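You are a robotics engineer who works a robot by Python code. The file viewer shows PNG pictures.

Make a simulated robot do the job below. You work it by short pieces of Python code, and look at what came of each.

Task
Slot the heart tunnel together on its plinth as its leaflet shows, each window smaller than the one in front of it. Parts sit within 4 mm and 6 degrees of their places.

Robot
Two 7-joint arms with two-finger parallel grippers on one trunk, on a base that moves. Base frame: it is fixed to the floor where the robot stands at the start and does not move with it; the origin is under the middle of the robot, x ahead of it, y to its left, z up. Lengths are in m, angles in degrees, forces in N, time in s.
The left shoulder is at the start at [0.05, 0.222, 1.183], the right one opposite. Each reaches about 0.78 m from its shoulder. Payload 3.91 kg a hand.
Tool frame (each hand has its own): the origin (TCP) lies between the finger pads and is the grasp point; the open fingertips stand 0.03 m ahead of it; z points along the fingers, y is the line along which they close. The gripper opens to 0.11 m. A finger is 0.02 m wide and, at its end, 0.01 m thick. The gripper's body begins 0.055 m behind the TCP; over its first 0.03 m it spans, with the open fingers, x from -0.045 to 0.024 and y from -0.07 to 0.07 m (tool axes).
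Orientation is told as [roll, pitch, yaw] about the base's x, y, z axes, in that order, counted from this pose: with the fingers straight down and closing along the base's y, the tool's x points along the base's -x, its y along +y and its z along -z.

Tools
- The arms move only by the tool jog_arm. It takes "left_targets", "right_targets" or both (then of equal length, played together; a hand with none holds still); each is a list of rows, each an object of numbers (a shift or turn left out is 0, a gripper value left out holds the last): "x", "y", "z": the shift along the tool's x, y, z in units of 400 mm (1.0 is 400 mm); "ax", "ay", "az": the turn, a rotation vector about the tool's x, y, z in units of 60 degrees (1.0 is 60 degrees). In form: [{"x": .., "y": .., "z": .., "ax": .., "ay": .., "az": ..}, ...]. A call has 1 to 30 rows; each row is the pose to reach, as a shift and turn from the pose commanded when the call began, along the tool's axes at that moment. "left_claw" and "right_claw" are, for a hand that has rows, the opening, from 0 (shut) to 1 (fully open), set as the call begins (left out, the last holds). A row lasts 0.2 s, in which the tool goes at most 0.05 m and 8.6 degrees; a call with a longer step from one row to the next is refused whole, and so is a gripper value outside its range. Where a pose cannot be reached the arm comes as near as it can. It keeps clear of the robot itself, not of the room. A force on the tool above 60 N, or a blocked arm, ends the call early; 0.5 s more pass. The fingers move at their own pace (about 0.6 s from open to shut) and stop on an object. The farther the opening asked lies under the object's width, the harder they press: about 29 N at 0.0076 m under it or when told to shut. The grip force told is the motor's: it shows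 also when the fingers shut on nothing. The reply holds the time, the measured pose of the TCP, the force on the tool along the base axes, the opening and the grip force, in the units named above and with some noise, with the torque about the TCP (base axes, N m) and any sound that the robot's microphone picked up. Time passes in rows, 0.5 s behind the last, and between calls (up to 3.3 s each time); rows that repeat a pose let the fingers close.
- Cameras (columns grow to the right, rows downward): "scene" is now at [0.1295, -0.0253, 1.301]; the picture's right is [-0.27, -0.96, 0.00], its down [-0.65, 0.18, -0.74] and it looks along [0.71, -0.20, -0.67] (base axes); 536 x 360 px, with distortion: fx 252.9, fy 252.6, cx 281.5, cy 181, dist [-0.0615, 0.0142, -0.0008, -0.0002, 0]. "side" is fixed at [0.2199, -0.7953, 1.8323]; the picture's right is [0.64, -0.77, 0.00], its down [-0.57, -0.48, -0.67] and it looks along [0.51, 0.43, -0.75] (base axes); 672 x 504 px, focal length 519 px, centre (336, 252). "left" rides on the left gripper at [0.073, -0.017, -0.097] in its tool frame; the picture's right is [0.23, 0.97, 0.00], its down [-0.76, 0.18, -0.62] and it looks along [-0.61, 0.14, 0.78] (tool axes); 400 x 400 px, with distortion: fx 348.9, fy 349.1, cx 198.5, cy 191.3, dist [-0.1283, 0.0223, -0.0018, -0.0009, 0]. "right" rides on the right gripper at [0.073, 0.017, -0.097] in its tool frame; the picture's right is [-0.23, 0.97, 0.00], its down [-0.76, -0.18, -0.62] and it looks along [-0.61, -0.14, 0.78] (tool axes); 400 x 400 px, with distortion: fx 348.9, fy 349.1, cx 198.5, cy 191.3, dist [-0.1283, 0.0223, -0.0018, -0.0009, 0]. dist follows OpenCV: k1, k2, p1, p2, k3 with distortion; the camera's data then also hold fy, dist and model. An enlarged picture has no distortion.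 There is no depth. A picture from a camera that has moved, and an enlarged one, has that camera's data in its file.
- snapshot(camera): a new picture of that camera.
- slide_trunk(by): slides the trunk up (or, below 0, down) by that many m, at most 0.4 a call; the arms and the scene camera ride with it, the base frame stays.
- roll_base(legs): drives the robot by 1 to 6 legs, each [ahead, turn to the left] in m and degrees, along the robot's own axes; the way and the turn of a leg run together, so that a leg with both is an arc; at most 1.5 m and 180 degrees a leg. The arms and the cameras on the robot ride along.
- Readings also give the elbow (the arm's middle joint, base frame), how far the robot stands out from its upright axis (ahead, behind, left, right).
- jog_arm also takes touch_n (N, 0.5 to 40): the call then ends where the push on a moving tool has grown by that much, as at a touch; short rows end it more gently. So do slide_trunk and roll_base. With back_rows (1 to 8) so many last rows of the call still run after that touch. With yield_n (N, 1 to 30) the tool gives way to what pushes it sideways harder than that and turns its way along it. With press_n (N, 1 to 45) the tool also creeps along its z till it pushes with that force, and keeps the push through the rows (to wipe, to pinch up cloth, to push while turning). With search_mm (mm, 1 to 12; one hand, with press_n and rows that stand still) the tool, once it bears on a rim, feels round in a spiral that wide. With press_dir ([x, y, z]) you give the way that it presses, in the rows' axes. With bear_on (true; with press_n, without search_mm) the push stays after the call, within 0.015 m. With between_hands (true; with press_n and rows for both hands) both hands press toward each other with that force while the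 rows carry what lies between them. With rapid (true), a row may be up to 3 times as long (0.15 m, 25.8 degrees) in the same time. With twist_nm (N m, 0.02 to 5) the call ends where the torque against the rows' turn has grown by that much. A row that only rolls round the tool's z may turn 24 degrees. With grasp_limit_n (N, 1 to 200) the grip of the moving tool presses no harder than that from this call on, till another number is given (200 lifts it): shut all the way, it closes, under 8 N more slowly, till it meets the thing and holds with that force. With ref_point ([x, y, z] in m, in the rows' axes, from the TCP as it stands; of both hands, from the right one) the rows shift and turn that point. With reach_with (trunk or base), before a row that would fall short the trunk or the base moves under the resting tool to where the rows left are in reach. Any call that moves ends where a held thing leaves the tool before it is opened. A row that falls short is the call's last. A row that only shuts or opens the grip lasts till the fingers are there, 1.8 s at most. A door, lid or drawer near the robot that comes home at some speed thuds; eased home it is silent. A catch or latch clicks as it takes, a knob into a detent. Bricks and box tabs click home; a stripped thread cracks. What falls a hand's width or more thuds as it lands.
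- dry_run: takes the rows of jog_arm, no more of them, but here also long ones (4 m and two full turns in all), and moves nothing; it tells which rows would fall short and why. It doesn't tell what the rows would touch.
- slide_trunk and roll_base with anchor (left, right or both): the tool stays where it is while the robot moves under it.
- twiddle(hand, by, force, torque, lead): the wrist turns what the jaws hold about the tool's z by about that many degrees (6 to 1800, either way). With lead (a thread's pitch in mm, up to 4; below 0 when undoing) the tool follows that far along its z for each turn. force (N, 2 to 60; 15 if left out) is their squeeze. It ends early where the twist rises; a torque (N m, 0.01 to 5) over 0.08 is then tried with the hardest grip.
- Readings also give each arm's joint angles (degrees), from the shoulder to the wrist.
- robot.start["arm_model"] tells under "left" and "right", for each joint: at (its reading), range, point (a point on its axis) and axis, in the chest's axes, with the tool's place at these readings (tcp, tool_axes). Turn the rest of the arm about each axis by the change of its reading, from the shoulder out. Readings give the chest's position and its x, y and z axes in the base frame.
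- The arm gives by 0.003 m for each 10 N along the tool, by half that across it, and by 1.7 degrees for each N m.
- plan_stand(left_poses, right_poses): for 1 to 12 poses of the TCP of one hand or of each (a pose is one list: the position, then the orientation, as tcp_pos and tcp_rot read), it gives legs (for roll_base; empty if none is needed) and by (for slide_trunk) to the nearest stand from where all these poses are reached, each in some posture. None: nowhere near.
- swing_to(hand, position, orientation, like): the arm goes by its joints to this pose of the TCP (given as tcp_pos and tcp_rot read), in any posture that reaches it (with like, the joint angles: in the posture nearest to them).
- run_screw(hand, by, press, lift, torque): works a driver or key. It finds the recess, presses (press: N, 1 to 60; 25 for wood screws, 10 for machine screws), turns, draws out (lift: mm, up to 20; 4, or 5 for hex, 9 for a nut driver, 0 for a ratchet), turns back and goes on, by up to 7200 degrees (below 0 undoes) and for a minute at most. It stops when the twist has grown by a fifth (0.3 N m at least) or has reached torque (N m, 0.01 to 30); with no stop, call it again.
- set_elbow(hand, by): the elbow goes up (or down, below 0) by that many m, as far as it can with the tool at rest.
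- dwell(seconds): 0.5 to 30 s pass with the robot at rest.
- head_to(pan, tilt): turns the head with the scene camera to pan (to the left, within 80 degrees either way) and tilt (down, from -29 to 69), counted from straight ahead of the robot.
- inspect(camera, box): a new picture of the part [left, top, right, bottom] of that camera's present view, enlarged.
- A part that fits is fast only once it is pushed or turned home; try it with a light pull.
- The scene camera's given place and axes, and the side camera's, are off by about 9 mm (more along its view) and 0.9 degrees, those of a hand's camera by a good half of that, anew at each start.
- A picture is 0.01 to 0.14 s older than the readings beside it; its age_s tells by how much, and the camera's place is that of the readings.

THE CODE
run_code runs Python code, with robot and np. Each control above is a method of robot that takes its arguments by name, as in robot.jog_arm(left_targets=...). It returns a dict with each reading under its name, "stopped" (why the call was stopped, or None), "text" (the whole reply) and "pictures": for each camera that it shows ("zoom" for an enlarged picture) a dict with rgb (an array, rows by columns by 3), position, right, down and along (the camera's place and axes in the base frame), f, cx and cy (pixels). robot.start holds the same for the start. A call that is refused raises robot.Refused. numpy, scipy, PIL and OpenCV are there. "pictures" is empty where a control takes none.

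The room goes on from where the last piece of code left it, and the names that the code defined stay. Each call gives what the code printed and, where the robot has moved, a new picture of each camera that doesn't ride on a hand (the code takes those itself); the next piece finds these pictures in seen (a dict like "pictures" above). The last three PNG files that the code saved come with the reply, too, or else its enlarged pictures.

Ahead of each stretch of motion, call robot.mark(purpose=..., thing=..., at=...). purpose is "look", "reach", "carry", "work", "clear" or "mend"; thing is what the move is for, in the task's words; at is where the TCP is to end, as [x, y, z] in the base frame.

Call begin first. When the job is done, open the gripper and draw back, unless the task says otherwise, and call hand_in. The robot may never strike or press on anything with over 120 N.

Request:
begin()

```text
The code runs in /workdir/runs/start0.
clock: 0.0
left_tcp_pos: [0.4511, 0.1145, 1.1116]
left_tcp_rot: [-0.1, 0.0, -0.1]
left_contact_force: [0.4, -0.3, -0.6]
left_torque: [-0.01, -0.02, -0.01]
left_gripper_width: 0.1099
left_grip_force: 0.1
left_joint angles: [102.3, 30.8, -84.2, 92.8, -78.6, 101.4, -116.3]
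left_elbow: [0.3077, 0.3591, 1.2422]
right_tcp_pos: [0.2967, -0.1686, 1.1466]
right_tcp_rot: [0.0, -0.1, 0.0]
right_contact_force: [-0.2, -0.4, 0.1]
right_torque: [0.01, -0.02, -0.01]
right_gripper_width: 0.11
right_grip_force: 0.1
right_joint angles: [97.5, 47.8, -62.3, 127.4, -64.4, 112.3, -94.0]
right_elbow: [0.2611, -0.4293, 1.2199]
trunk travel left (down, up): [-0.425, 0.057]
robot x, y, heading: [-0.0003, -0.0016, -0.2]
stands out: [0.497, 0.293, 0.421, 0.499]
chest position: [-0.0007, -0.001, 1.1825]
chest axes: [[1.0, 0.0, 0.0], [0.0, 1.0, 0.0], [0.0, 0.0, 1.0]]
head pan, tilt: [-15.8, 42.2]
at 0 s; pictures: scene, side
```

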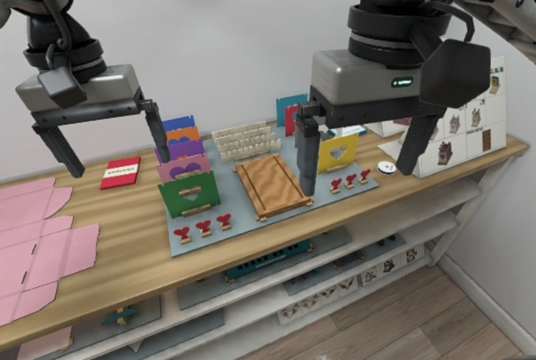

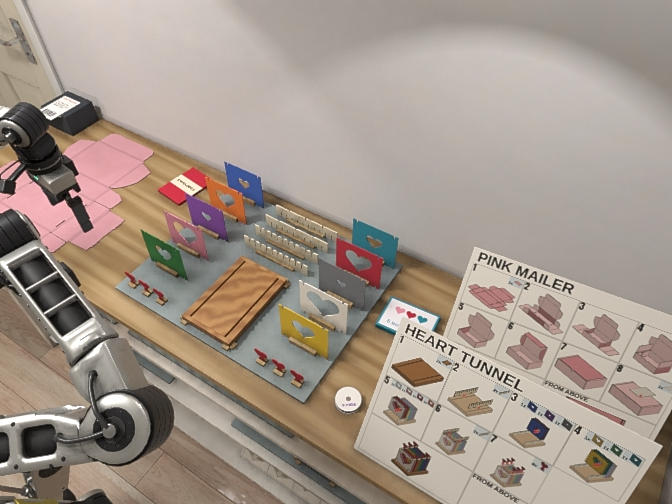

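```python
from PIL import Image
import cv2, os
def save(p,name):
    Image.fromarray(np.asarray(p['rgb']).astype(np.uint8)).save(name)
r=robot.inspect(camera='side',box=[350,315,672,504]); p=r['pictures']['zoom']; print(p['rgb'].shape, {k:v for k,v in p.items() if k!='rgb'}); save(p,'leaf.png')
r=robot.inspect(camera='side',box=[110,150,410,410]); p=r['pictures']['zoom']; save(p,'kit.png')
print(robot.start.keys()); print(robot.start['arm_model'])
```

```text
(504, 672, 3) {'position': array([ 0.2199, -0.7953,  1.8323]), 'right': array([ 0.6438, -0.7652,  0.    ]), 'down': array([-0.5713, -0.4807, -0.6652]), 'along': array([ 0.509 ,  0.4283, -0.7467]), 'f': 1082.9, 'cx': -29.2, 'cy': -21.9, 'age_s': 0.047}
dict_keys(['stopped', 'text', 'clock', 'left_tcp_pos', 'left_tcp_rot', 'left_contact_force', 'left_torque', 'left_gripper_width', 'left_grip_force', 'left_joint angles', 'left_elbow', 'right_tcp_pos', 'right_tcp_rot', 'right_contact_force', 'right_torque', 'right_gripper_width', 'right_grip_force', 'right_joint angles', 'right_elbow', 'trunk travel left (down, up)', 'robot x, y, heading', 'stands out', 'chest position', 'chest axes', 'head pan, tilt', 'pictures', 'arm_model'])
{'left': {'at': [102.33, 30.81, -84.22, 92.8, -78.63, 101.41, -116.3], 'range': [[-66.0, 170.0], [-23.0, 147.0], [-147.0, 147.0], [2.0, 144.0], [-164.0, 164.0], [-115.0, 115.0], [-172.0, 172.0]], 'point': [[0.05, 0.1578, 0.0], [0.05, 0.2222, 0.0], [0.1249, 0.268, 0.0164], [0.3092, 0.3576, 0.0587], [0.3665, 0.286, 0.0808], [0.4517, 0.114, 0.1196], [0.4517, 0.114, 0.0646]], 'axis': [[0.0, -1.0, 0.0], [-0.2135, 0.0, 0.9769], [-0.839, -0.5122, -0.1834], [0.2628, -0.0865, -0.961], [-0.4348, 0.8785, -0.198], [0.8962, 0.4436, 0.0], [-0.0001, 0.0001, 1.0]], 'slides': [False, False, False, False, False,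 False, False], 'tcp': [0.4517, 0.114, -0.0704], 'tool_axes': [[-1.0, -0.0005, -0.0001], [-0.0005, 1.0, -0.0001], [0.0001, -0.0001, -1.0]]}, 'right': {'at': [97.49, 47.76, -62.34, 127.39, -64.38, 112.34, -93.99], 'range': [[-66.0, 170.0], [-23.0, 147.0], [-147.0, 147.0], [2.0, 144.0], [-164.0, 164.0], [-115.0, 115.0], [-172.0, 172.0]], 'point': [[0.05, -0.1578, 0.0], [0.05, -0.2222, 0.0], [0.1095, -0.2883, 0.0078], [0.2602, -0.4306, 0.037], [0.2838, -0.3501, 0.0801], [0.2962, -0.1694, 0.1545], [0.2963, -0.1694, 0.0995]], 'axis': [[0.0, -1.0, 0.0], [0.1303, 0.0, -0.9915], [0.6666, -0.7403, 0.0876], [-0.4561, -0.3121, 0.8334], [0.0636, 0.9227, 0.3803], [-0.9976, 0.0693, -0.0012], [0.0012, 0.0001, -1.0]], 'slides': [False, False, False, False, False, False, False], 'tcp': [0.2965, -0.1694, -0.0355], 'tool_axes': [[-1.0, -0.0002, -0.0012], [-0.0002, 1.0, 0.0001], [0.0012, 0.0001, -1.0]]}}
at 0 s; pictures: leaf.png, kit.png
```

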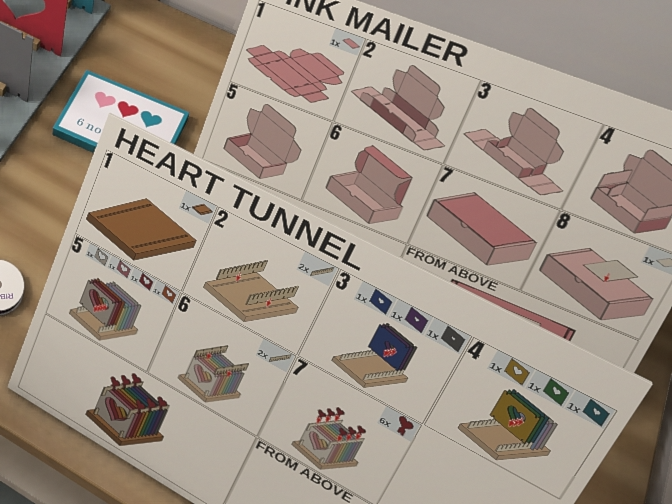

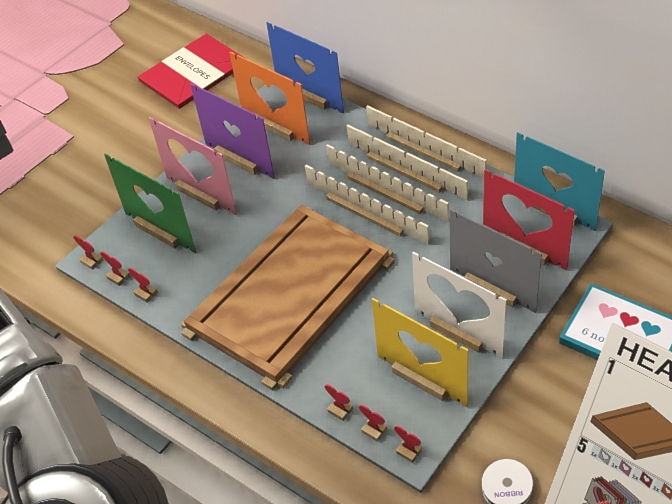

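```python
def zoom(cam,box,name=None):
    r=robot.inspect(camera=cam,box=box); p=r['pictures']['zoom']
    if name: save(p,name)
    return p
a=zoom('side',[385,340,497,424],'a.png')
b=zoom('side',[440,365,552,449],'b.png')
c=zoom('side',[495,390,607,474],'c.png')
```

```text
at 0 s; pictures: a.png, b.png, c.png
```

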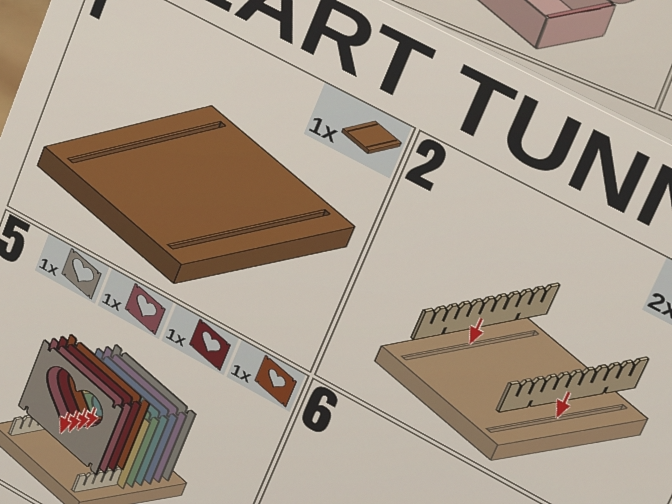

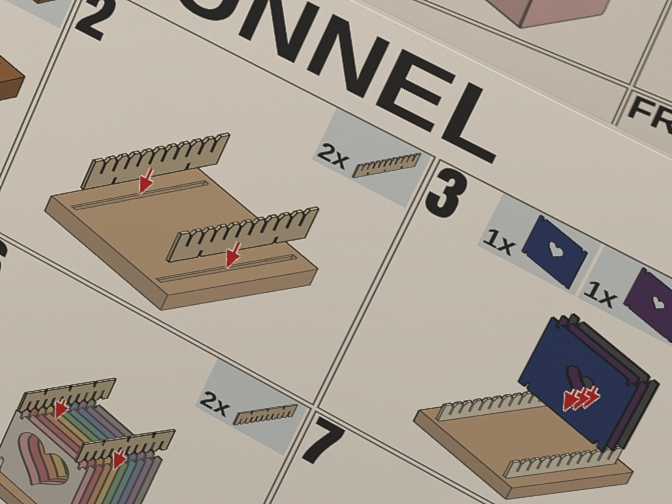

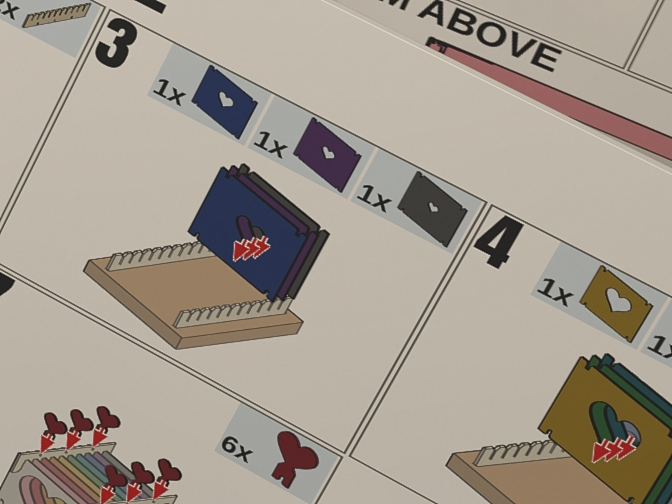

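```python
a=zoom('side',[555,415,667,499],'a.png')
b=zoom('side',[365,370,477,454],'b.png')
c=zoom('side',[420,400,532,484],'c.png')
```

```text
at 0 s; pictures: a.png, b.png, c.png
```

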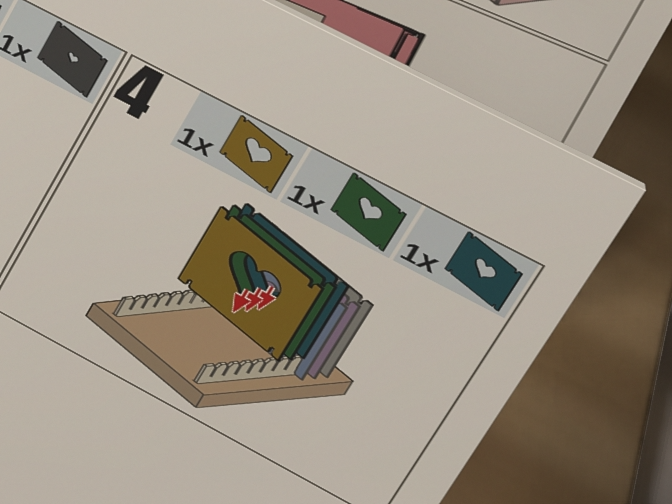

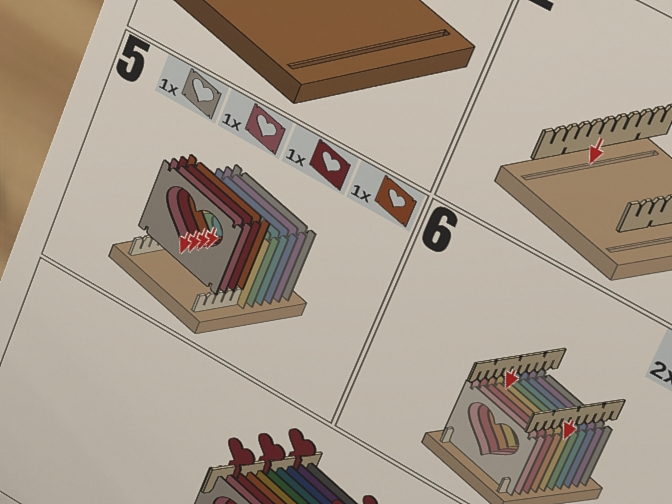

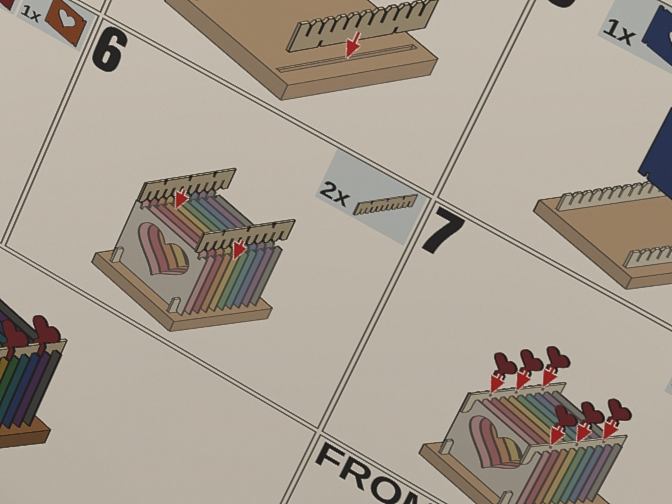

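```python
a=zoom('side',[465,420,577,504],'a.png')
b=zoom('side',[360,415,472,499],'b.png')
c=zoom('side',[530,420,642,504],'c.png')
```

```text
at 0 s; pictures: a.png, b.png, c.png
```

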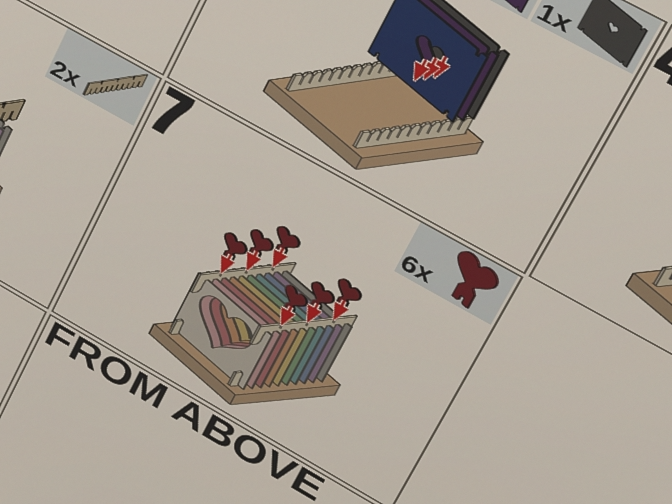

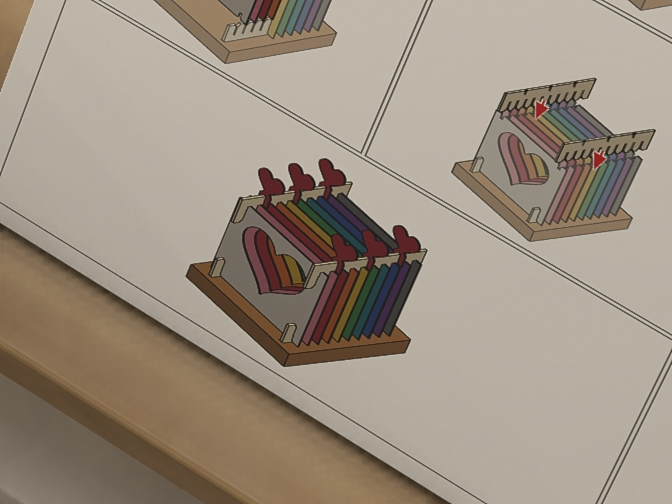

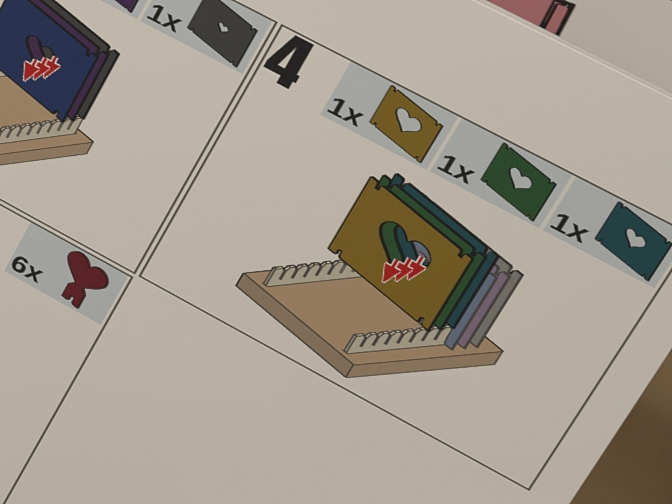

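```python
a=zoom('side',[232,195,344,279],'a.png')
b=zoom('side',[172,252,302,350],'b.png')
c=zoom('side',[230,320,342,404],'c.png')
```

```text
at 0 s; pictures: a.png, b.png, c.png
```

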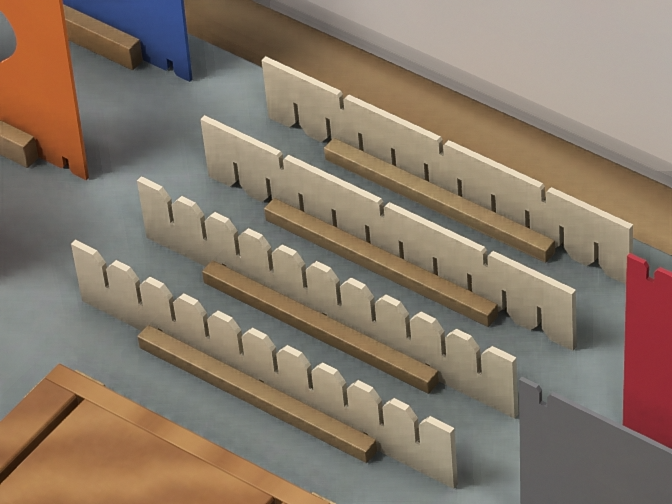

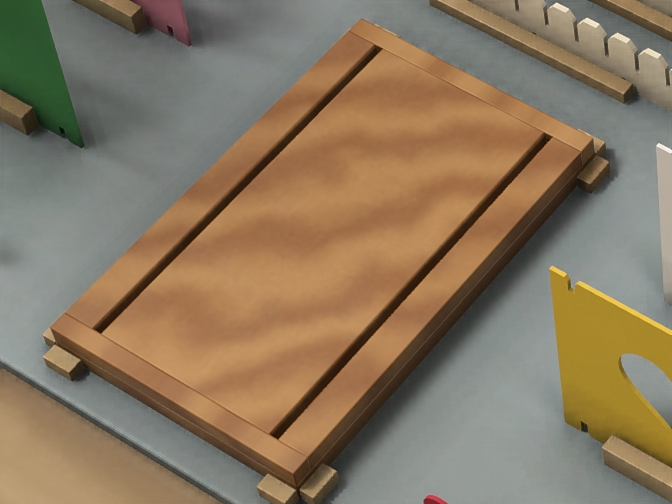

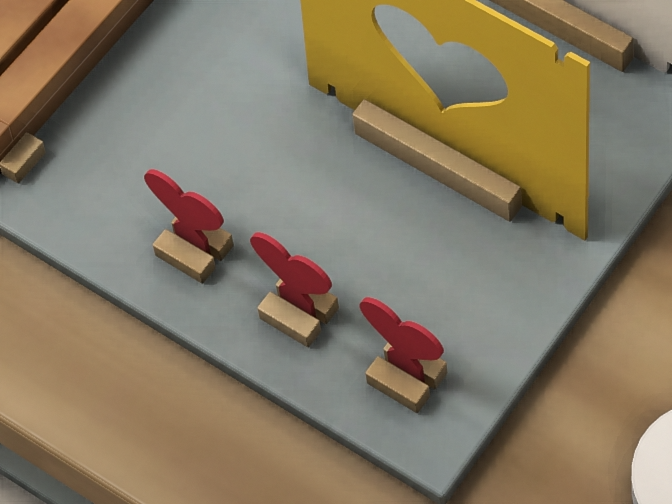

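```python
a=zoom('scene',[200,110,300,177],'a.png')
b=zoom('scene',[140,110,400,265],'b.png')
c=zoom('scene',[400,50,536,190],'c.png')
print({k:v for k,v in a.items() if k!='rgb'})
```

```text
{'position': array([ 0.1295, -0.0253,  1.301 ]), 'right': array([-0.2723, -0.9622,  0.    ]), 'down': array([-0.6457,  0.1827, -0.7414]), 'along': array([ 0.7134, -0.2019, -0.6711]), 'f': 1333.5, 'cx': 435.9, 'cy': 378.6, 'age_s': 0.046}
at 0 s; pictures: a.png, b.png, c.png
```

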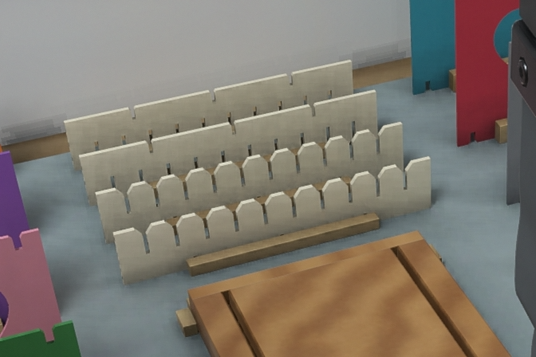

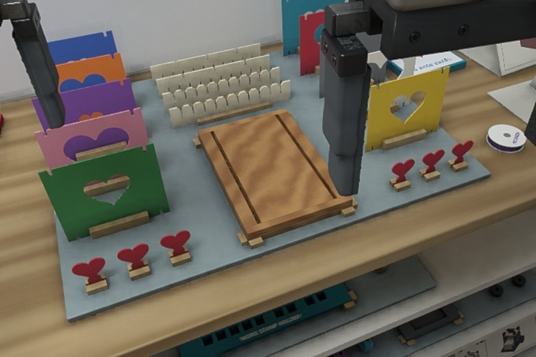

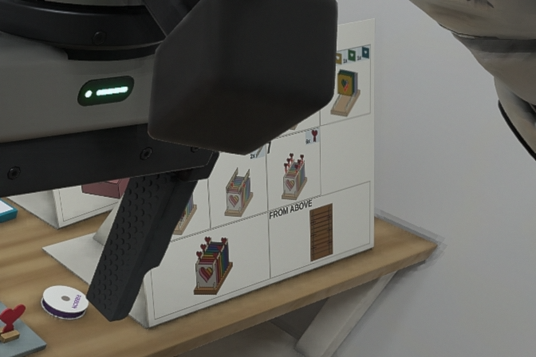

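```python
a=zoom('scene',[440,110,530,170],'a.png')
L=robot.snapshot(camera='left')['pictures']['left']; save(L,'l.png')
R=robot.snapshot(camera='right')['pictures']['right']; save(R,'r.png')
print({k:v for k,v in L.items() if k!='rgb'})
print({k:v for k,v in R.items() if k!='rgb'})
```

```text
{'position': array([0.3763, 0.0973, 1.2106]), 'right': array([-2.283e-01,  9.736e-01, -4.000e-04]), 'down': array([0.7618, 0.1789, 0.6227]), 'along': array([ 0.6063,  0.1418, -0.7824]), 'f': 348.9, 'cx': 198.5, 'cy': 191.3, 'fy': 349.1, 'dist': array([-0.1283,  0.0223, -0.0018, -0.0009,  0.    ]), 'model': 'radial', 'age_s': 0.042}
{'position': array([ 0.2231, -0.1529,  1.2447]), 'right': array([0.2275, 0.9738, 0.0019]), 'down': array([ 0.7607, -0.1789,  0.624 ]), 'along': array([ 0.608 , -0.1405, -0.7814]), 'f': 348.9, 'cx': 198.5, 'cy': 191.3, 'fy': 349.1, 'dist': array([-0.1283,  0.0223, -0.0018, -0.0009,  0.    ]), 'model': 'radial', 'age_s': 0.043}
at 0 s; pictures: a.png, l.png, r.png
```

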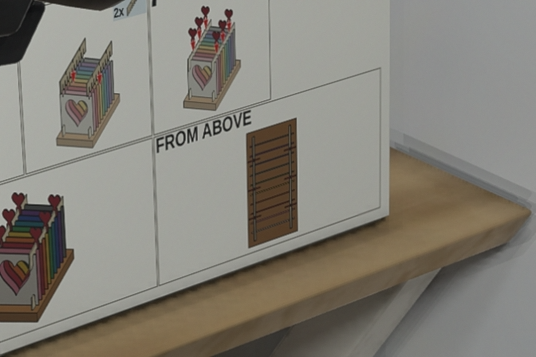

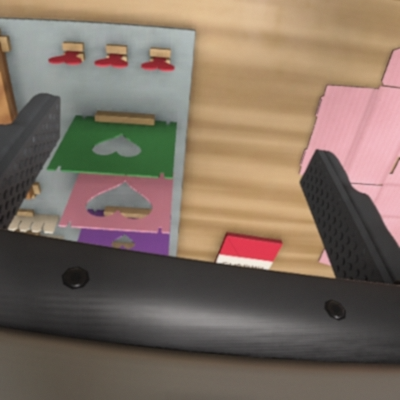

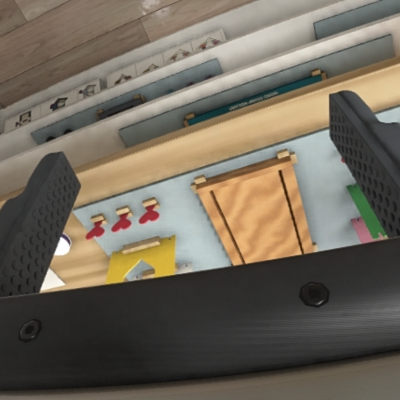

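```python
import pickle
from scipy.spatial.transform import Rotation as Rot
from scipy.optimize import least_squares
def cam_R(p): return np.array([p['right'],p['down'],p['along']],float)
def ray(p,u,v):
    if 'dist' in p and p['dist'] is not None:
        K=np.array([[p['f'],0,p['cx']],[0,p.get('fy',p['f']),p['cy']],[0,0,1]])
        x,y=cv2.undistortPoints(np.array([[[u,v]]],float),K,np.array(p['dist'],float)).ravel()
    else:
        x=(u-p['cx'])/p['f']; y=(v-p['cy'])/p.get('fy',p['f'])
    d=cam_R(p).T@np.array([x,y,1.]); return np.array(p['position'],float),d/np.linalg.norm(d)
def proj(p,X):
    X=np.atleast_2d(X); c=(X-np.array(p['position']))@cam_R(p).T
    x=c[:,0]/c[:,2]; y=c[:,1]/c[:,2]
    if 'dist' in p and p['dist'] is not None:
        k1,k2,p1,p2,k3=p['dist']; r2=x*x+y*y; g=1+k1*r2+k2*r2*r2+k3*r2**3
        x,y=x*g+2*p1*x*y+p2*(r2+2*x*x), y*g+p1*(r2+2*y*y)+2*p2*x*y
    return np.stack([p['f']*x+p['cx'],p.get('fy',p['f'])*y+p['cy']],1)
def tri(obs):
    A=np.zeros((3,3));b=np.zeros(3);rs=[ray(*o) for o in obs]
    for o,d in rs:
        M=np.eye(3)-np.outer(d,d);A+=M;b+=M@o
    X=np.linalg.solve(A,b)
    return X,[round(1000*np.linalg.norm(np.cross(X-o,d)),1) for o,d in rs]
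def onz(p,u,v,z):
    o,d=ray(p,u,v); return o+d*(z-o[2])/d[2]
np.set_printoptions(precision=4,suppress=True,linewidth=150)
sp=zoom('side',[172,252,302,350]); 
cp=zoom('scene',[225,140,355,227],'a.png')
rp=zoom('right',[180,130,330,280],'b.png')
lp=zoom('left',[0,20,230,250],'c.png')
print(rp['rgb'].shape)
```

```text
(400, 400, 3)
at 0 s; pictures: a.png, b.png, c.png
```

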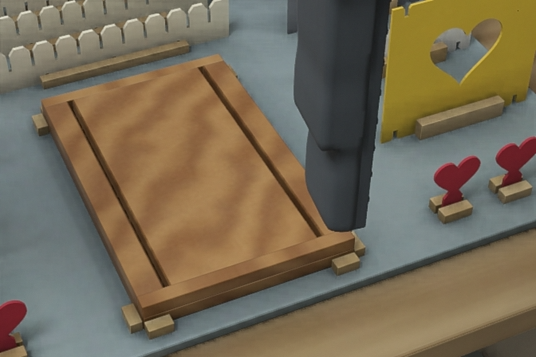

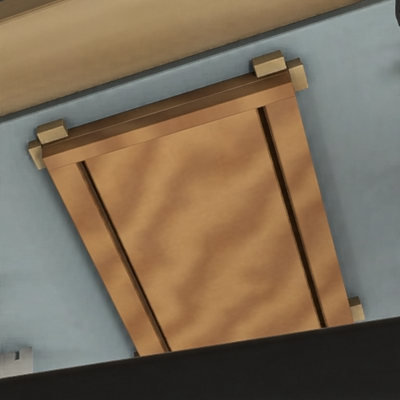

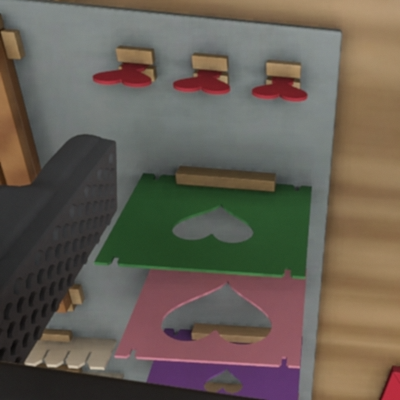

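```python
# plinth top corners: FL (near-left), FR, BL, BR
for n,obs in dict(
 FL=[(sp,51,328),(cp,143,310),(rp,292,81)],
 FR=[(sp,299,472),(cp,354,238),(rp,45,160)],
 BL=[(sp,361,19),(cp,41,100)],
 BR=[(sp,594,137),(cp,219,55)],
 gFL=[(sp,98,331),(cp,165,286),(rp,262,107)],
 gFR=[(sp,275,436),(cp,320,236),(rp,81,162)],
 gBL=[(sp,380,46),(cp,71,101)],
 gBR=[(sp,548,135),(cp,202,67)],
 ).items():
    print(n,*tri(obs))
```

```text
FL [ 0.5151 -0.0827  0.8404] [np.float64(1.8), np.float64(2.2), np.float64(3.8)]
FR [ 0.5368 -0.2227  0.8398] [np.float64(1.1), np.float64(3.6), np.float64(4.5)]
BL [ 0.7324 -0.0506  0.8376] [np.float64(1.4), np.float64(1.4)]
BR [ 0.7532 -0.1898  0.836 ] [np.float64(1.6), np.float64(1.6)]
gFL [ 0.5283 -0.0996  0.8407] [np.float64(1.2), np.float64(3.0), np.float64(4.0)]
gFR [ 0.5418 -0.2024  0.8418] [np.float64(1.2), np.float64(4.0), np.float64(4.9)]
gBL [ 0.7259 -0.0711  0.8377] [np.float64(1.8), np.float64(1.8)]
gBR [ 0.7393 -0.1729  0.8376] [np.float64(1.3), np.float64(1.3)]
at 0 s; pictures: none, as the robot has not moved
```

```python
s1=zoom('side',[110,200,230,290],'a.png')
s2=zoom('side',[170,155,290,245],'b.png')
s3=zoom('side',[290,212,420,310],'c.png')
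```

```text
at 0 s; pictures: a.png, b.png, c.png
```

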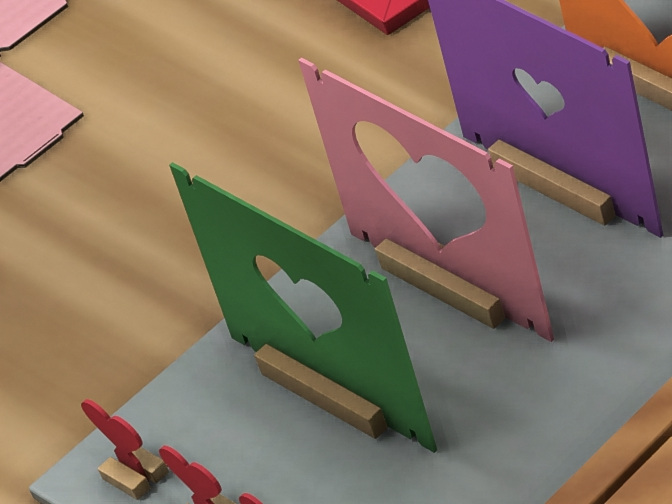

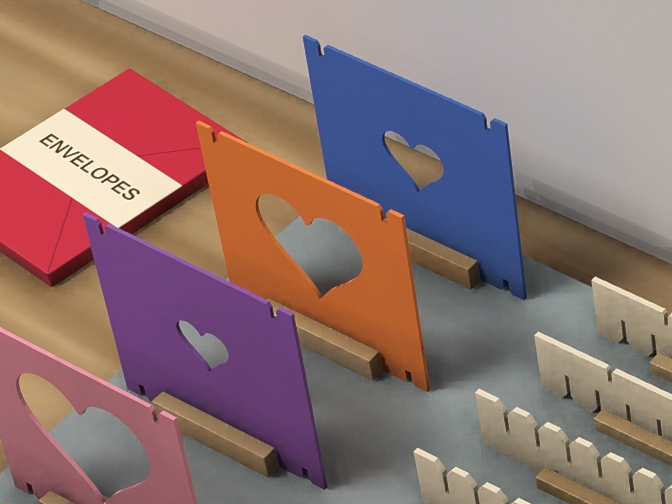

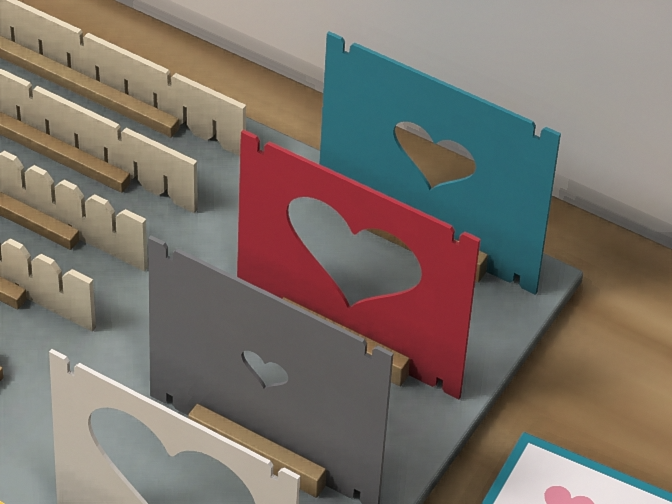

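```python
s4=zoom('side',[255,272,385,370],'a.png')
c1=zoom('scene',[135,165,270,256],'b.png')
c2=zoom('scene',[135,105,255,186],'c.png')
```

```text
at 0 s; pictures: a.png, b.png, c.png
```

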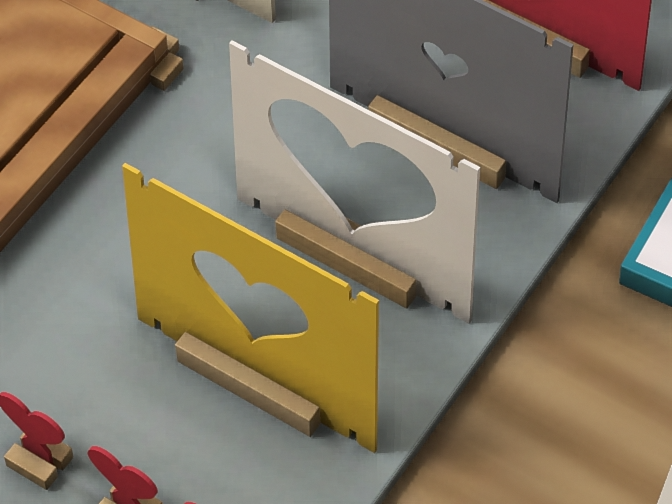

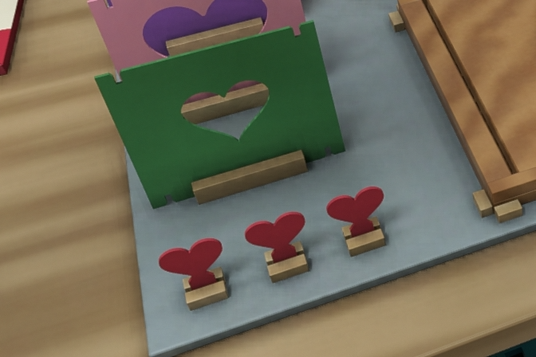

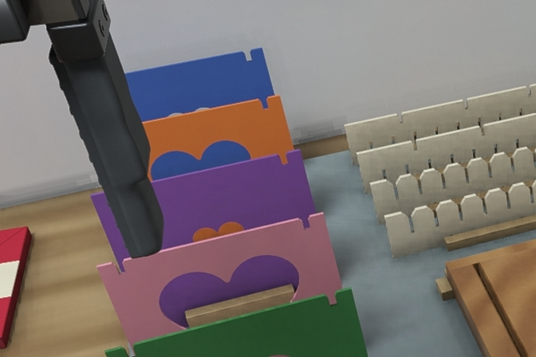

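```python
s5=zoom('side',[232,195,344,279]); s6=zoom('side',[230,320,342,404]); c3=zoom('scene',[200,110,300,177])
def corr(p,d):
    q=dict(p); Rm=Rot.from_rotvec(d[3:6]).as_matrix()
    q['position']=np.array(p['position'])+d[:3]
    for k in('right','down','along'): q[k]=Rm@np.array(p[k])
    return q
OB=[]
def ob(cam,p,name,**kw):
    for k,uv in kw.items(): OB.append((cam,p,name,k,uv))
ob('side',s1,'green',TL=(170,165),TR=(386,281),BR=(435,450),BL=(232,338))
ob('side',s1,'pink',TL=(299,60),TR=(511,167),BR=(551,339),BL=(353,235))
ob('side',s2,'purple',TL=(83,214),TR=(293,314),BR=(325,488),BL=(128,389))
ob('side',s2,'orange',TL=(196,123),TR=(403,217),BR=(428,390))
ob('side',s2,'blue',TL=(303,38),TR=(506,125),BR=(524,298))
ob('side',s3,'teal',TL=(327,34),TR=(557,135),BR=(536,292))
ob('side',s3,'red',TL=(241,133),TR=(478,241),BR=(460,397),BL=(238,277))
ob('side',s3,'gray',TL=(148,238),TR=(390,355),BL=(151,396))
ob('side',s4,'gray',BR=(558,201))
ob('side',s4,'white',TL=(230,43),TR=(477,169),BR=(470,322),BL=(238,200))
ob('side',s4,'yellow',TL=(122,166),TR=(377,301),BR=(375,451),BL=(138,320))
ob('scene',c1,'green',TL=(96,78),TR=(313,23),BR=(345,152),BL=(153,208))
ob('scene',c2,'blue',TR=(263,49)); ob('scene',c2,'orange',TR=(281,97)); ob('scene',c2,'purple',TR=(301,151),TL=(91,195)); ob('scene',c2,'pink',TR=(324,213),TL=(97,267))
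ob('scene',cp,'yellow',BL=(382,143),TL=(392,10))
ob('left',lp,'green',TL=(304,274),TR=(96,261),BL=(312,186),BR=(143,174)); ob('left',lp,'pink',TL=(300,365),TR=(115,355))
ob('side',s5,'L1',TL=(71,243),TR=(453,429),BR=(455,487)); ob('side',s5,'L2',TL=(137,180),TR=(514,358),BR=(516,417))
ob('side',s5,'U1',TL=(201,119),TR=(574,292),BR=(574,349),BL=(209,175));ob('side',s5,'U2',TL=(262,60),TR=(630,227),BL=(268,116))
ob('scene',c3,'L1',TL=(114,234),TR=(431,158),BR=(431,208),BL=(124,283));ob('scene',c3,'L2',TL=(96,195),TR=(402,124));ob('scene',c3,'U1',TL=(80,158),TR=(376,92));ob('scene',c3,'U2',TL=(65,123),TR=(351,62))
ob('side',sp,'plinth',FL=(51,328),FR=(299,472),BL=(361,19),BR=(594,137),gFL=(98,331),gFR=(275,436),gBL=(380,46),gBR=(548,135))
ob('scene',cp,'plinth',FL=(143,310),FR=(354,238),BL=(41,100),BR=(219,55),gFL=(165,286),gFR=(320,236),gBL=(71,101),gBR=(202,67))
ob('right',rp,'plinth',FL=(292,81),FR=(45,160),gFL=(262,107),gFR=(81,162))
plates=['gray','purple','blue','teal','green','yellow','orange','red','pink','white']; combs=['L1','L2','U1','U2']
P0=dict(ox=.634,oy=-.137,yaw=np.radians(8.6),z0=.82,W=.13,H=.1,CL=.2,CHL=.04,CHU=.04,PL=.22,PW=.14,PH=.018,GL=.2,GW=.104)
for n in plates+combs: P0[n+'u']=.1; P0[n+'v']=0
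cams=['side','scene','left','right']
for c in cams:
    for i in range(6): P0[c+str(i)]=0.
keys=list(P0)
def kit(P,u,v,z):
    c,s=np.cos(P['yaw']),np.sin(P['yaw']); return np.array([P['ox']+c*u-s*v,P['oy']+s*u+c*v,z])
def mp(P,name,k):
    if name=='plinth':
        g=k[0]=='g'; k=k[-2:]
        return kit(P,(1 if k[0]=='B' else -1)*P['GL' if g else 'PL']/2,(1 if k[1]=='L' else -1)*P['GW' if g else 'PW']/2,P['z0']+P['PH'])
    W,H=(P['W'],P['H']) if name in plates else (P['CL'],P['CH'+name[0]])
    return kit(P,P[name+'u'],P[name+'v']+(1 if k[1]=='L' else -1)*W/2,P['z0']+(H if k[0]=='T' else 0))
def res(x):
    P=dict(zip(keys,x)); r=[]
    for cam,p,name,k,uv in OB:
        d=np.array([P[cam+str(i)] for i in range(6)])
        r+=list((proj(corr(p,d),mp(P,name,k))[0]-uv)/1.2)
    for c in cams:
        s=1 if c in('side','scene') else .55
        r+=[P[c+str(i)]/(s*(.006 if i<3 else np.radians(.55))) for i in range(6)]
    return np.array(r)
so=least_squares(res,[P0[k] for k in keys],x_scale=.01); P=dict(zip(keys,so.x))
print({k:round(float(v),4) for k,v in P.items()}); print(np.degrees(P['yaw']), np.sqrt(np.mean(so.fun**2)))
for o,e in zip(OB,so.fun[:2*len(OB)].reshape(-1,2)*1.2):
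    if np.linalg.norm(e)>2.5: print(o[0],o[2],o[3],e)
for n in plates+combs: print(n,kit(P,P[n+'u'],P[n+'v'],0))
```

```text
{'ox': 0.6361, 'oy': -0.1394, 'yaw': 0.145, 'z0': 0.8242, 'W': 0.1245, 'H': 0.112, 'CL': 0.198, 'CHL': 0.0366, 'CHU': 0.0358, 'PL': 0.2191, 'PW': 0.1409, 'PH': 0.02, 'GL': 0.1996, 'GW': 0.1028, 'grayu': 0.1386, 'grayv': -0.2063, 'purpleu': 0.1409, 'purplev': 0.2067, 'blueu': 0.2966, 'bluev': 0.2072, 'tealu': 0.2951, 'tealv': -0.2066, 'greenu': -0.0144, 'greenv': 0.206, 'yellowu': -0.0165, 'yellowv': -0.2057, 'orangeu': 0.2186, 'orangev': 0.2068, 'redu': 0.2186, 'redv': -0.2057, 'pinku': 0.0634, 'pinkv': 0.2063, 'whiteu': 0.0608, 'whitev': -0.2062, 'L1u': 0.1572, 'L1v': 0.0003, 'L2u': 0.2031, 'L2v': 0.0005, 'U1u': 0.2496, 'U1v': 0.0005, 'U2u': 0.2958, 'U2v': 0.0008, 'side0': -0.0129, 'side1': 0.003, 'side2': -0.0033, 'side3': -0.005, 'side4': -0.0171, 'side5': 0.0015, 'scene0': -0.0126, 'scene1': -0.0156, 'scene2': -0.0007, 'scene3': 0.0106, 'scene4': -0.0209, 'scene5': 0.0142, 'left0': 0.0031, 'left1': 0.0031, 'left2': 0.0022, 'left3': 0.0087, 'left4': -0.0044, 'left5': 0.0016, 'right0': 0.0046, 'right1': 0.0008, 'right2': -0.001, 'right3': 0.0028, 'right4': -0.0035, 'right5': -0.0015}
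8.305481871855008 1.0732827280368493
side pink BR [2.8875 0.7275]
side red TL [ 0.7713 -2.8959]
side red TR [ 0.0006 -2.6979]
side red BR [-0.9948 -3.6704]
side red BL [0.2047 9.8652]
side yellow BL [ 0.9401 -2.7612]
scene yellow TL [2.7581 1.8671]
side plinth FR [-2.5972  0.1799]
gray [ 0.803  -0.3235  0.    ]
purple [0.7456 0.0855 0.    ]
blue [0.8996 0.1084 0.    ]
teal [ 0.9579 -0.3012  0.    ]
green [0.5921 0.0624 0.    ]
yellow [ 0.6495 -0.3453  0.    ]
orange [0.8225 0.0969 0.    ]
red [ 0.8821 -0.3114  0.    ]
pink [0.669  0.0739 0.    ]
white [ 0.726  -0.3346  0.    ]
L1 [ 0.7915 -0.1163  0.    ]
L2 [ 0.8369 -0.1096  0.    ]
U1 [ 0.883  -0.1029  0.    ]
U2 [ 0.9286 -0.0959  0.    ]
at 0 s; pictures: 032_zoom.png, 033_zoom.png, 034_zoom.png
```

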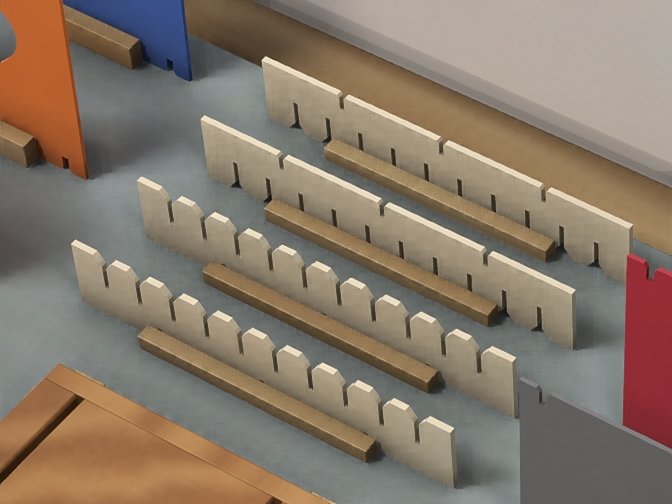

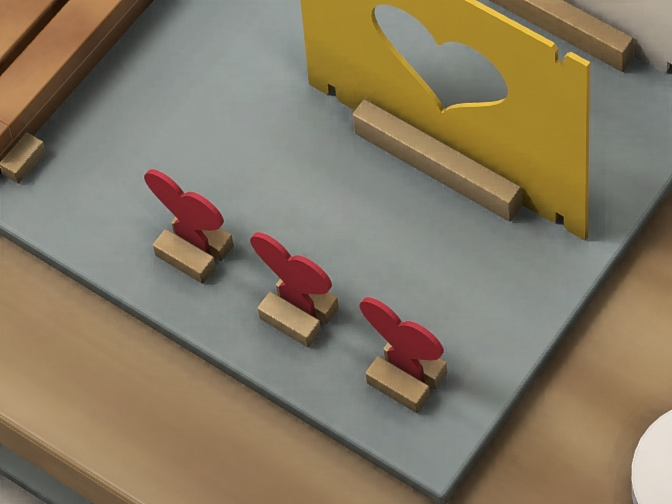

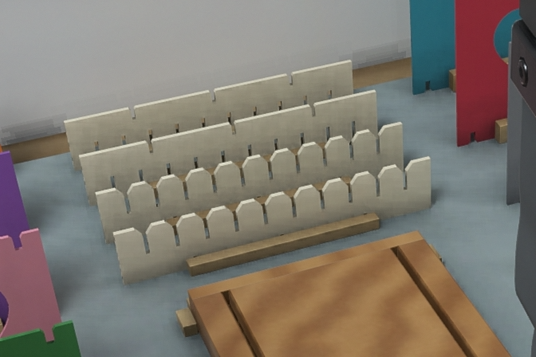

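```python
def cd(c,P=None):
    P=P or globals()['P']; return np.array([P[c+str(i)] for i in range(6)])
def tokit(X,Pp=None):
    Pp=Pp or P; c,s=np.cos(Pp['yaw']),np.sin(Pp['yaw']); dx,dy=X[0]-Pp['ox'],X[1]-Pp['oy']; return np.array([c*dx+s*dy,-s*dx+c*dy,X[2]])
def rect(p,O,ex,ey,w,h,res=.0002):
    xs=np.arange(0,w,res); ys=np.arange(0,h,res); X=O+xs[None,:,None]*ex+ys[:,None,None]*ey
    uv=proj(p,X.reshape(-1,3)).reshape(len(ys),len(xs),2).astype(np.float32)
    return cv2.remap(np.asarray(p['rgb']).astype(np.uint8),uv[...,0],uv[...,1],cv2.INTER_CUBIC)
eu=kit(P,1,0,0)-kit(P,0,0,0); ev=kit(P,0,1,0)-kit(P,0,0,0); ez=np.array([0,0,1.])
q=corr(s5,cd('side'))
ims=[rect(q,kit(P,P[n+'u'],.11,P['z0']+.045),-ev,-ez,.22,.05) for n in ['L1','U1']]
Image.fromarray(np.vstack(ims)).save('a.png')
Image.fromarray(rect(corr(s4,cd('side')),kit(P,P['yellowu'],P['yellowv']+.07,P['z0']+.12),-ev,-ez,.14,.13)).save('b.png')
S=robot.snapshot(camera='side')['pictures']['side']; Sq=corr(S,cd('side'))
Image.fromarray(rect(Sq,kit(P,.5,.8,P['z0']-.004),-ev,-eu,1.6,1.2,.002)).save('c.png')
yaw=np.degrees(P['yaw'])
for n in ['L1','U2','teal']:
    z=P['z0']+(.05 if n!='teal' else .125)
    print(n,robot.plan_stand(right_poses=[list(kit(P,P[n+'u'],P[n+'v'],z))+[0,0,yaw+90]]))
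print(robot.plan_stand(left_poses=[list(kit(P,P['blueu'],P['bluev'],P['z0']+.125))+[0,0,yaw-90]]))
```

```text
L1 {'stopped': None, 'text': 'legs: [[0.0, -45.0], [0.2121, 0.0], [0.0, 105.0]]\nby: 0.0', 'legs': [[0.0, -45.0], [0.2121, 0.0], [0.0, 105.0]], 'by': 0.0, 'pictures': {}}
U2 {'stopped': None, 'text': 'legs: [[0.0, -45.0], [0.2121, 0.0], [0.0, 135.0]]\nby: -0.1', 'legs': [[0.0, -45.0], [0.2121, 0.0], [0.0, 135.0]], 'by': -0.1, 'pictures': {}}
teal {'stopped': None, 'text': 'legs: None\nby: None', 'legs': None, 'by': None, 'pictures': {}}
{'stopped': None, 'text': 'legs: None\nby: None', 'legs': None, 'by': None, 'pictures': {}}
at 0 s; pictures: scene, side, a.png, b.png, c.png
```

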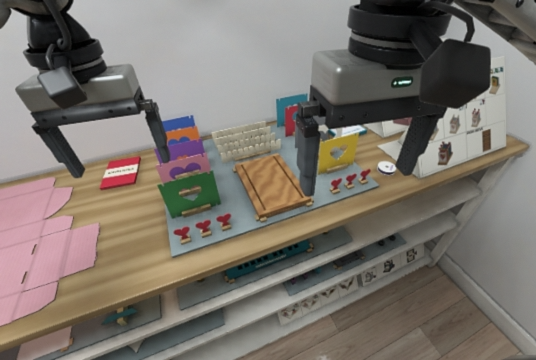

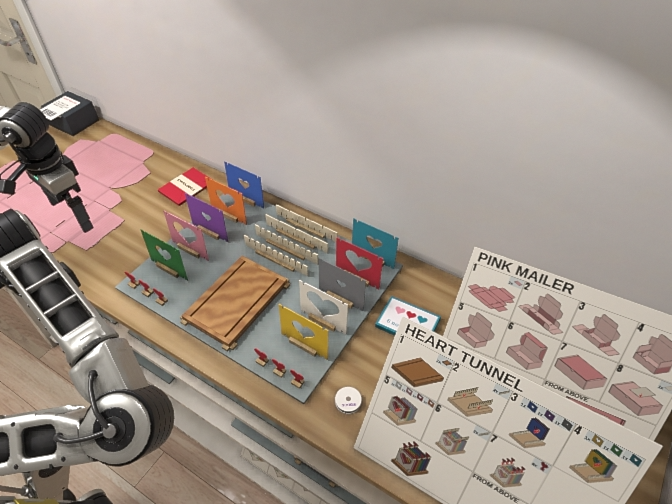

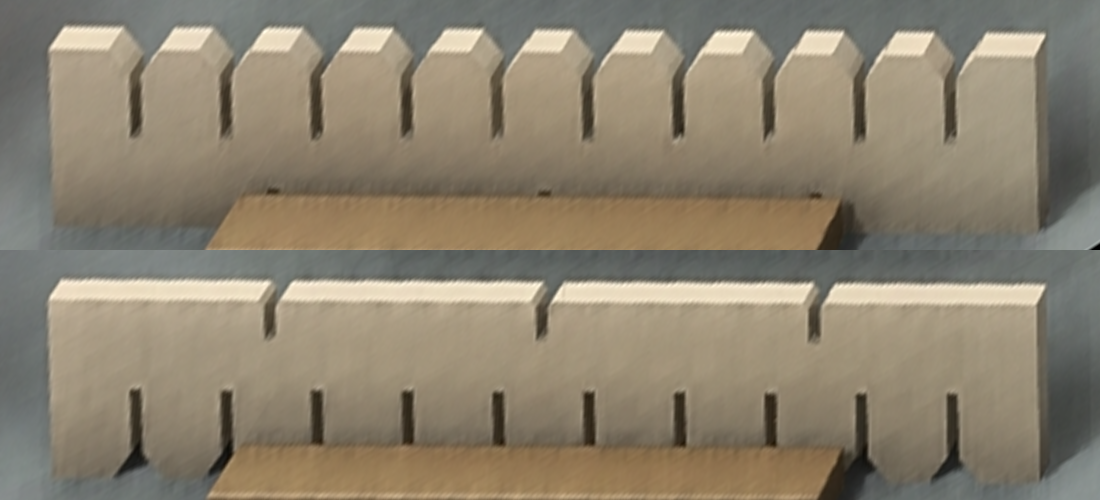

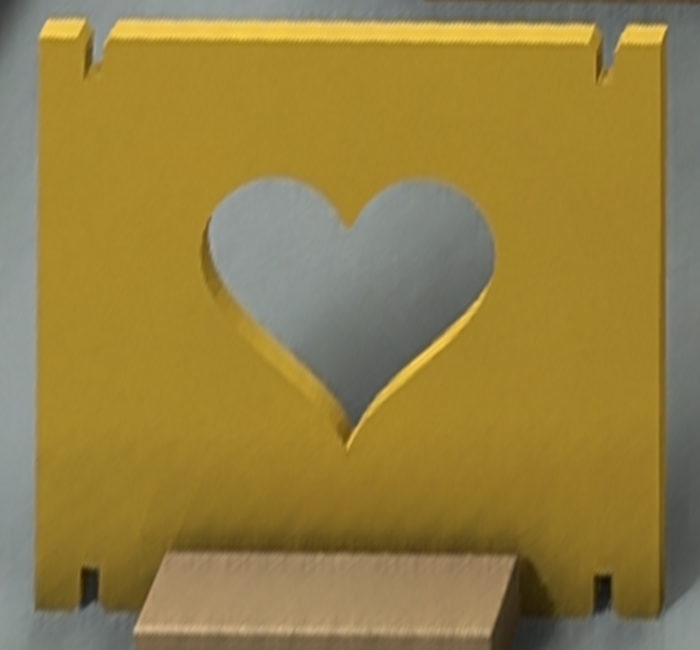

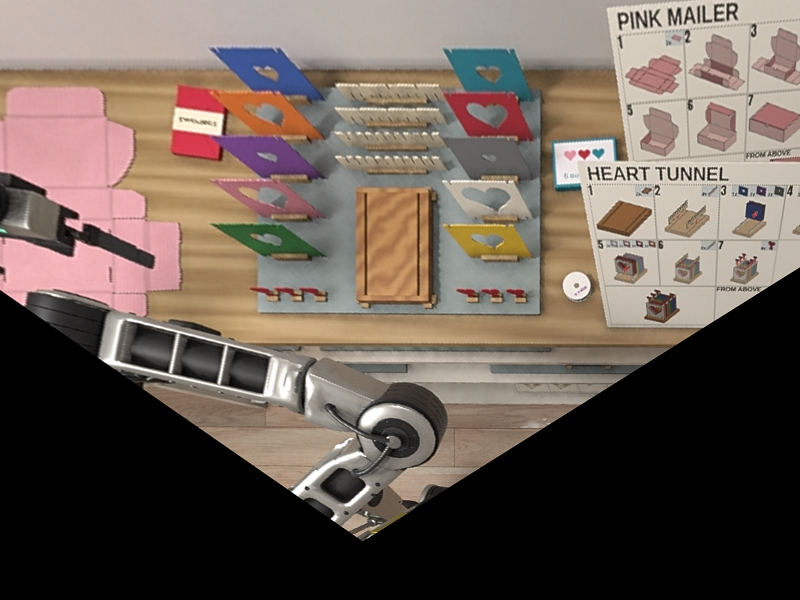

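```python
AM=robot.start['arm_model']
R0=np.diag([-1.,1,-1])
def rpy2R(rpy): return Rot.from_euler('xyz',rpy,degrees=True).as_matrix()@R0
def R2rpy(R): return Rot.from_matrix(R@R0.T).as_euler('xyz',degrees=True)
def fk(hand,q,full=False):
    m=AM[hand]; R=np.eye(3); t=np.zeros(3); pts=[];axs=[]
    for i in range(7):
        a=np.array(m['axis'][i]); a=a/np.linalg.norm(a); p=np.array(m['point'][i])
        pts.append(R@p+t); axs.append(R@a)
        Ri=Rot.from_rotvec(a*np.radians(q[i]-m['at'][i])).as_matrix()
        t=t+R@(p-Ri@p); R=R@Ri
    T=R@np.array(m['tcp'])+t; Rt=R@np.array(m['tool_axes']).T
    return (T,Rt,np.array(pts),np.array(axs)) if full else (T,Rt)
T,Rt,pts,axs=fk('right',AM['right']['at'],True)
print(np.linalg.norm(pts[3]-pts[1]),np.linalg.norm(pts[5]-pts[3]),np.linalg.norm(T-pts[5]))
for q4 in (2,10,20,30,40,60):
    q=list(AM['right']['at']); q[3]=q4; _,_,pp,_=fk('right',q,True); print(q4,np.linalg.norm(pp[5]-pp[1]))
def stand_of(legs):
    x=y=h=0
    for a,t in legs:
        x+=a*np.cos(np.radians(h+t/2)); y+=a*np.sin(np.radians(h+t/2)); h+=t
    return x,y,h
for hand in('right','left'):
  for u in (.15,.2,.25,.28,.3,.33):
    for v in (.206,0,-.206):
        r=robot.plan_stand(**{hand+'_poses':[list(kit(P,u,v,.945))+[0,0,yaw+(90 if hand=='right' else -90)]]})
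        if r['legs'] is None: print(hand,u,v,None); continue
        x,y,h=stand_of(r['legs']); print(hand,u,v,np.round([x,y,h],3),tokit([x,y,0])[:2],r['by'])
```

```text
0.29830119007472966 0.2886653598892669 0.19000023684195766
2 0.5862149585053873
10 0.5868584455952957
20 0.5836442189424733
30 0.5759893343748469
40 0.5639521000241686
60 0.5271300570254329
right 0.15 0.206 [ 0.075  0.075 60.   ] [-0.5242  0.2932] 0.0
right 0.15 0 [ 0.15 -0.15 60.  ] [-0.4825  0.0597] 0.0
right 0.15 -0.206 [ 0.15 -0.15 60.  ] [-0.4825  0.0597] 0.0
right 0.2 0.206 [ 0.15 -0.15 90.  ] [-0.4825  0.0597] 0.0
right 0.2 0 [ 0.15 -0.15 60.  ] [-0.4825  0.0597] 0.0
right 0.2 -0.206 [ 0.15  -0.225 60.   ] [-0.4933 -0.0145] 0.0
right 0.25 0.206 [ 0.15 -0.15 90.  ] [-0.4825  0.0597] 0.0
right 0.25 0 [ 0.15 -0.15 60.  ] [-0.4825  0.0597] 0.0
right 0.25 -0.206 [ 0.15  -0.225 60.   ] [-0.4933 -0.0145] 0.0
right 0.28 0.206 [ 0.15 -0.15 90.  ] [-0.4825  0.0597] 0.0
right 0.28 0 [ 0.15 -0.15 90.  ] [-0.4825  0.0597] 0.0
right 0.28 -0.206 None
right 0.3 0.206 None
right 0.3 0 None
right 0.3 -0.206 None
right 0.33 0.206 None
right 0.33 0 None
right 0.33 -0.206 None
left 0.15 0.206 [  0.15  -0.15 -30.  ] [-0.4825  0.0597] 0.0
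left 0.15 0 [  0.15  -0.15 -60.  ] [-0.4825  0.0597] 0.0
left 0.15 -0.206 [  0.15  -0.3  -60.  ] [-0.504  -0.0886] 0.0
left 0.2 0.206 [  0.15  -0.15 -60.  ] [-0.4825  0.0597] 0.0
left 0.2 0 [  0.15  -0.15 -60.  ] [-0.4825  0.0597] 0.0
left 0.2 -0.206 [  0.15  -0.3  -60.  ] [-0.504  -0.0886] 0.0
left 0.25 0.206 [  0.15  -0.15 -60.  ] [-0.4825  0.0597] 0.0
left 0.25 0 [  0.15  -0.15 -60.  ] [-0.4825  0.0597] 0.0
left 0.25 -0.206 [  0.15  -0.3  -60.  ] [-0.504  -0.0886] 0.0
left 0.28 0.206 [  0.15  -0.15 -60.  ] [-0.4825  0.0597] 0.0
left 0.28 0 [  0.15  -0.15 -60.  ] [-0.4825  0.0597] 0.0
left 0.28 -0.206 None
left 0.3 0.206 None
left 0.3 0 None
left 0.3 -0.206 None
left 0.33 0.206 None
left 0.33 0 None
left 0.33 -0.206 None
at 0 s; pictures: scene, side
```

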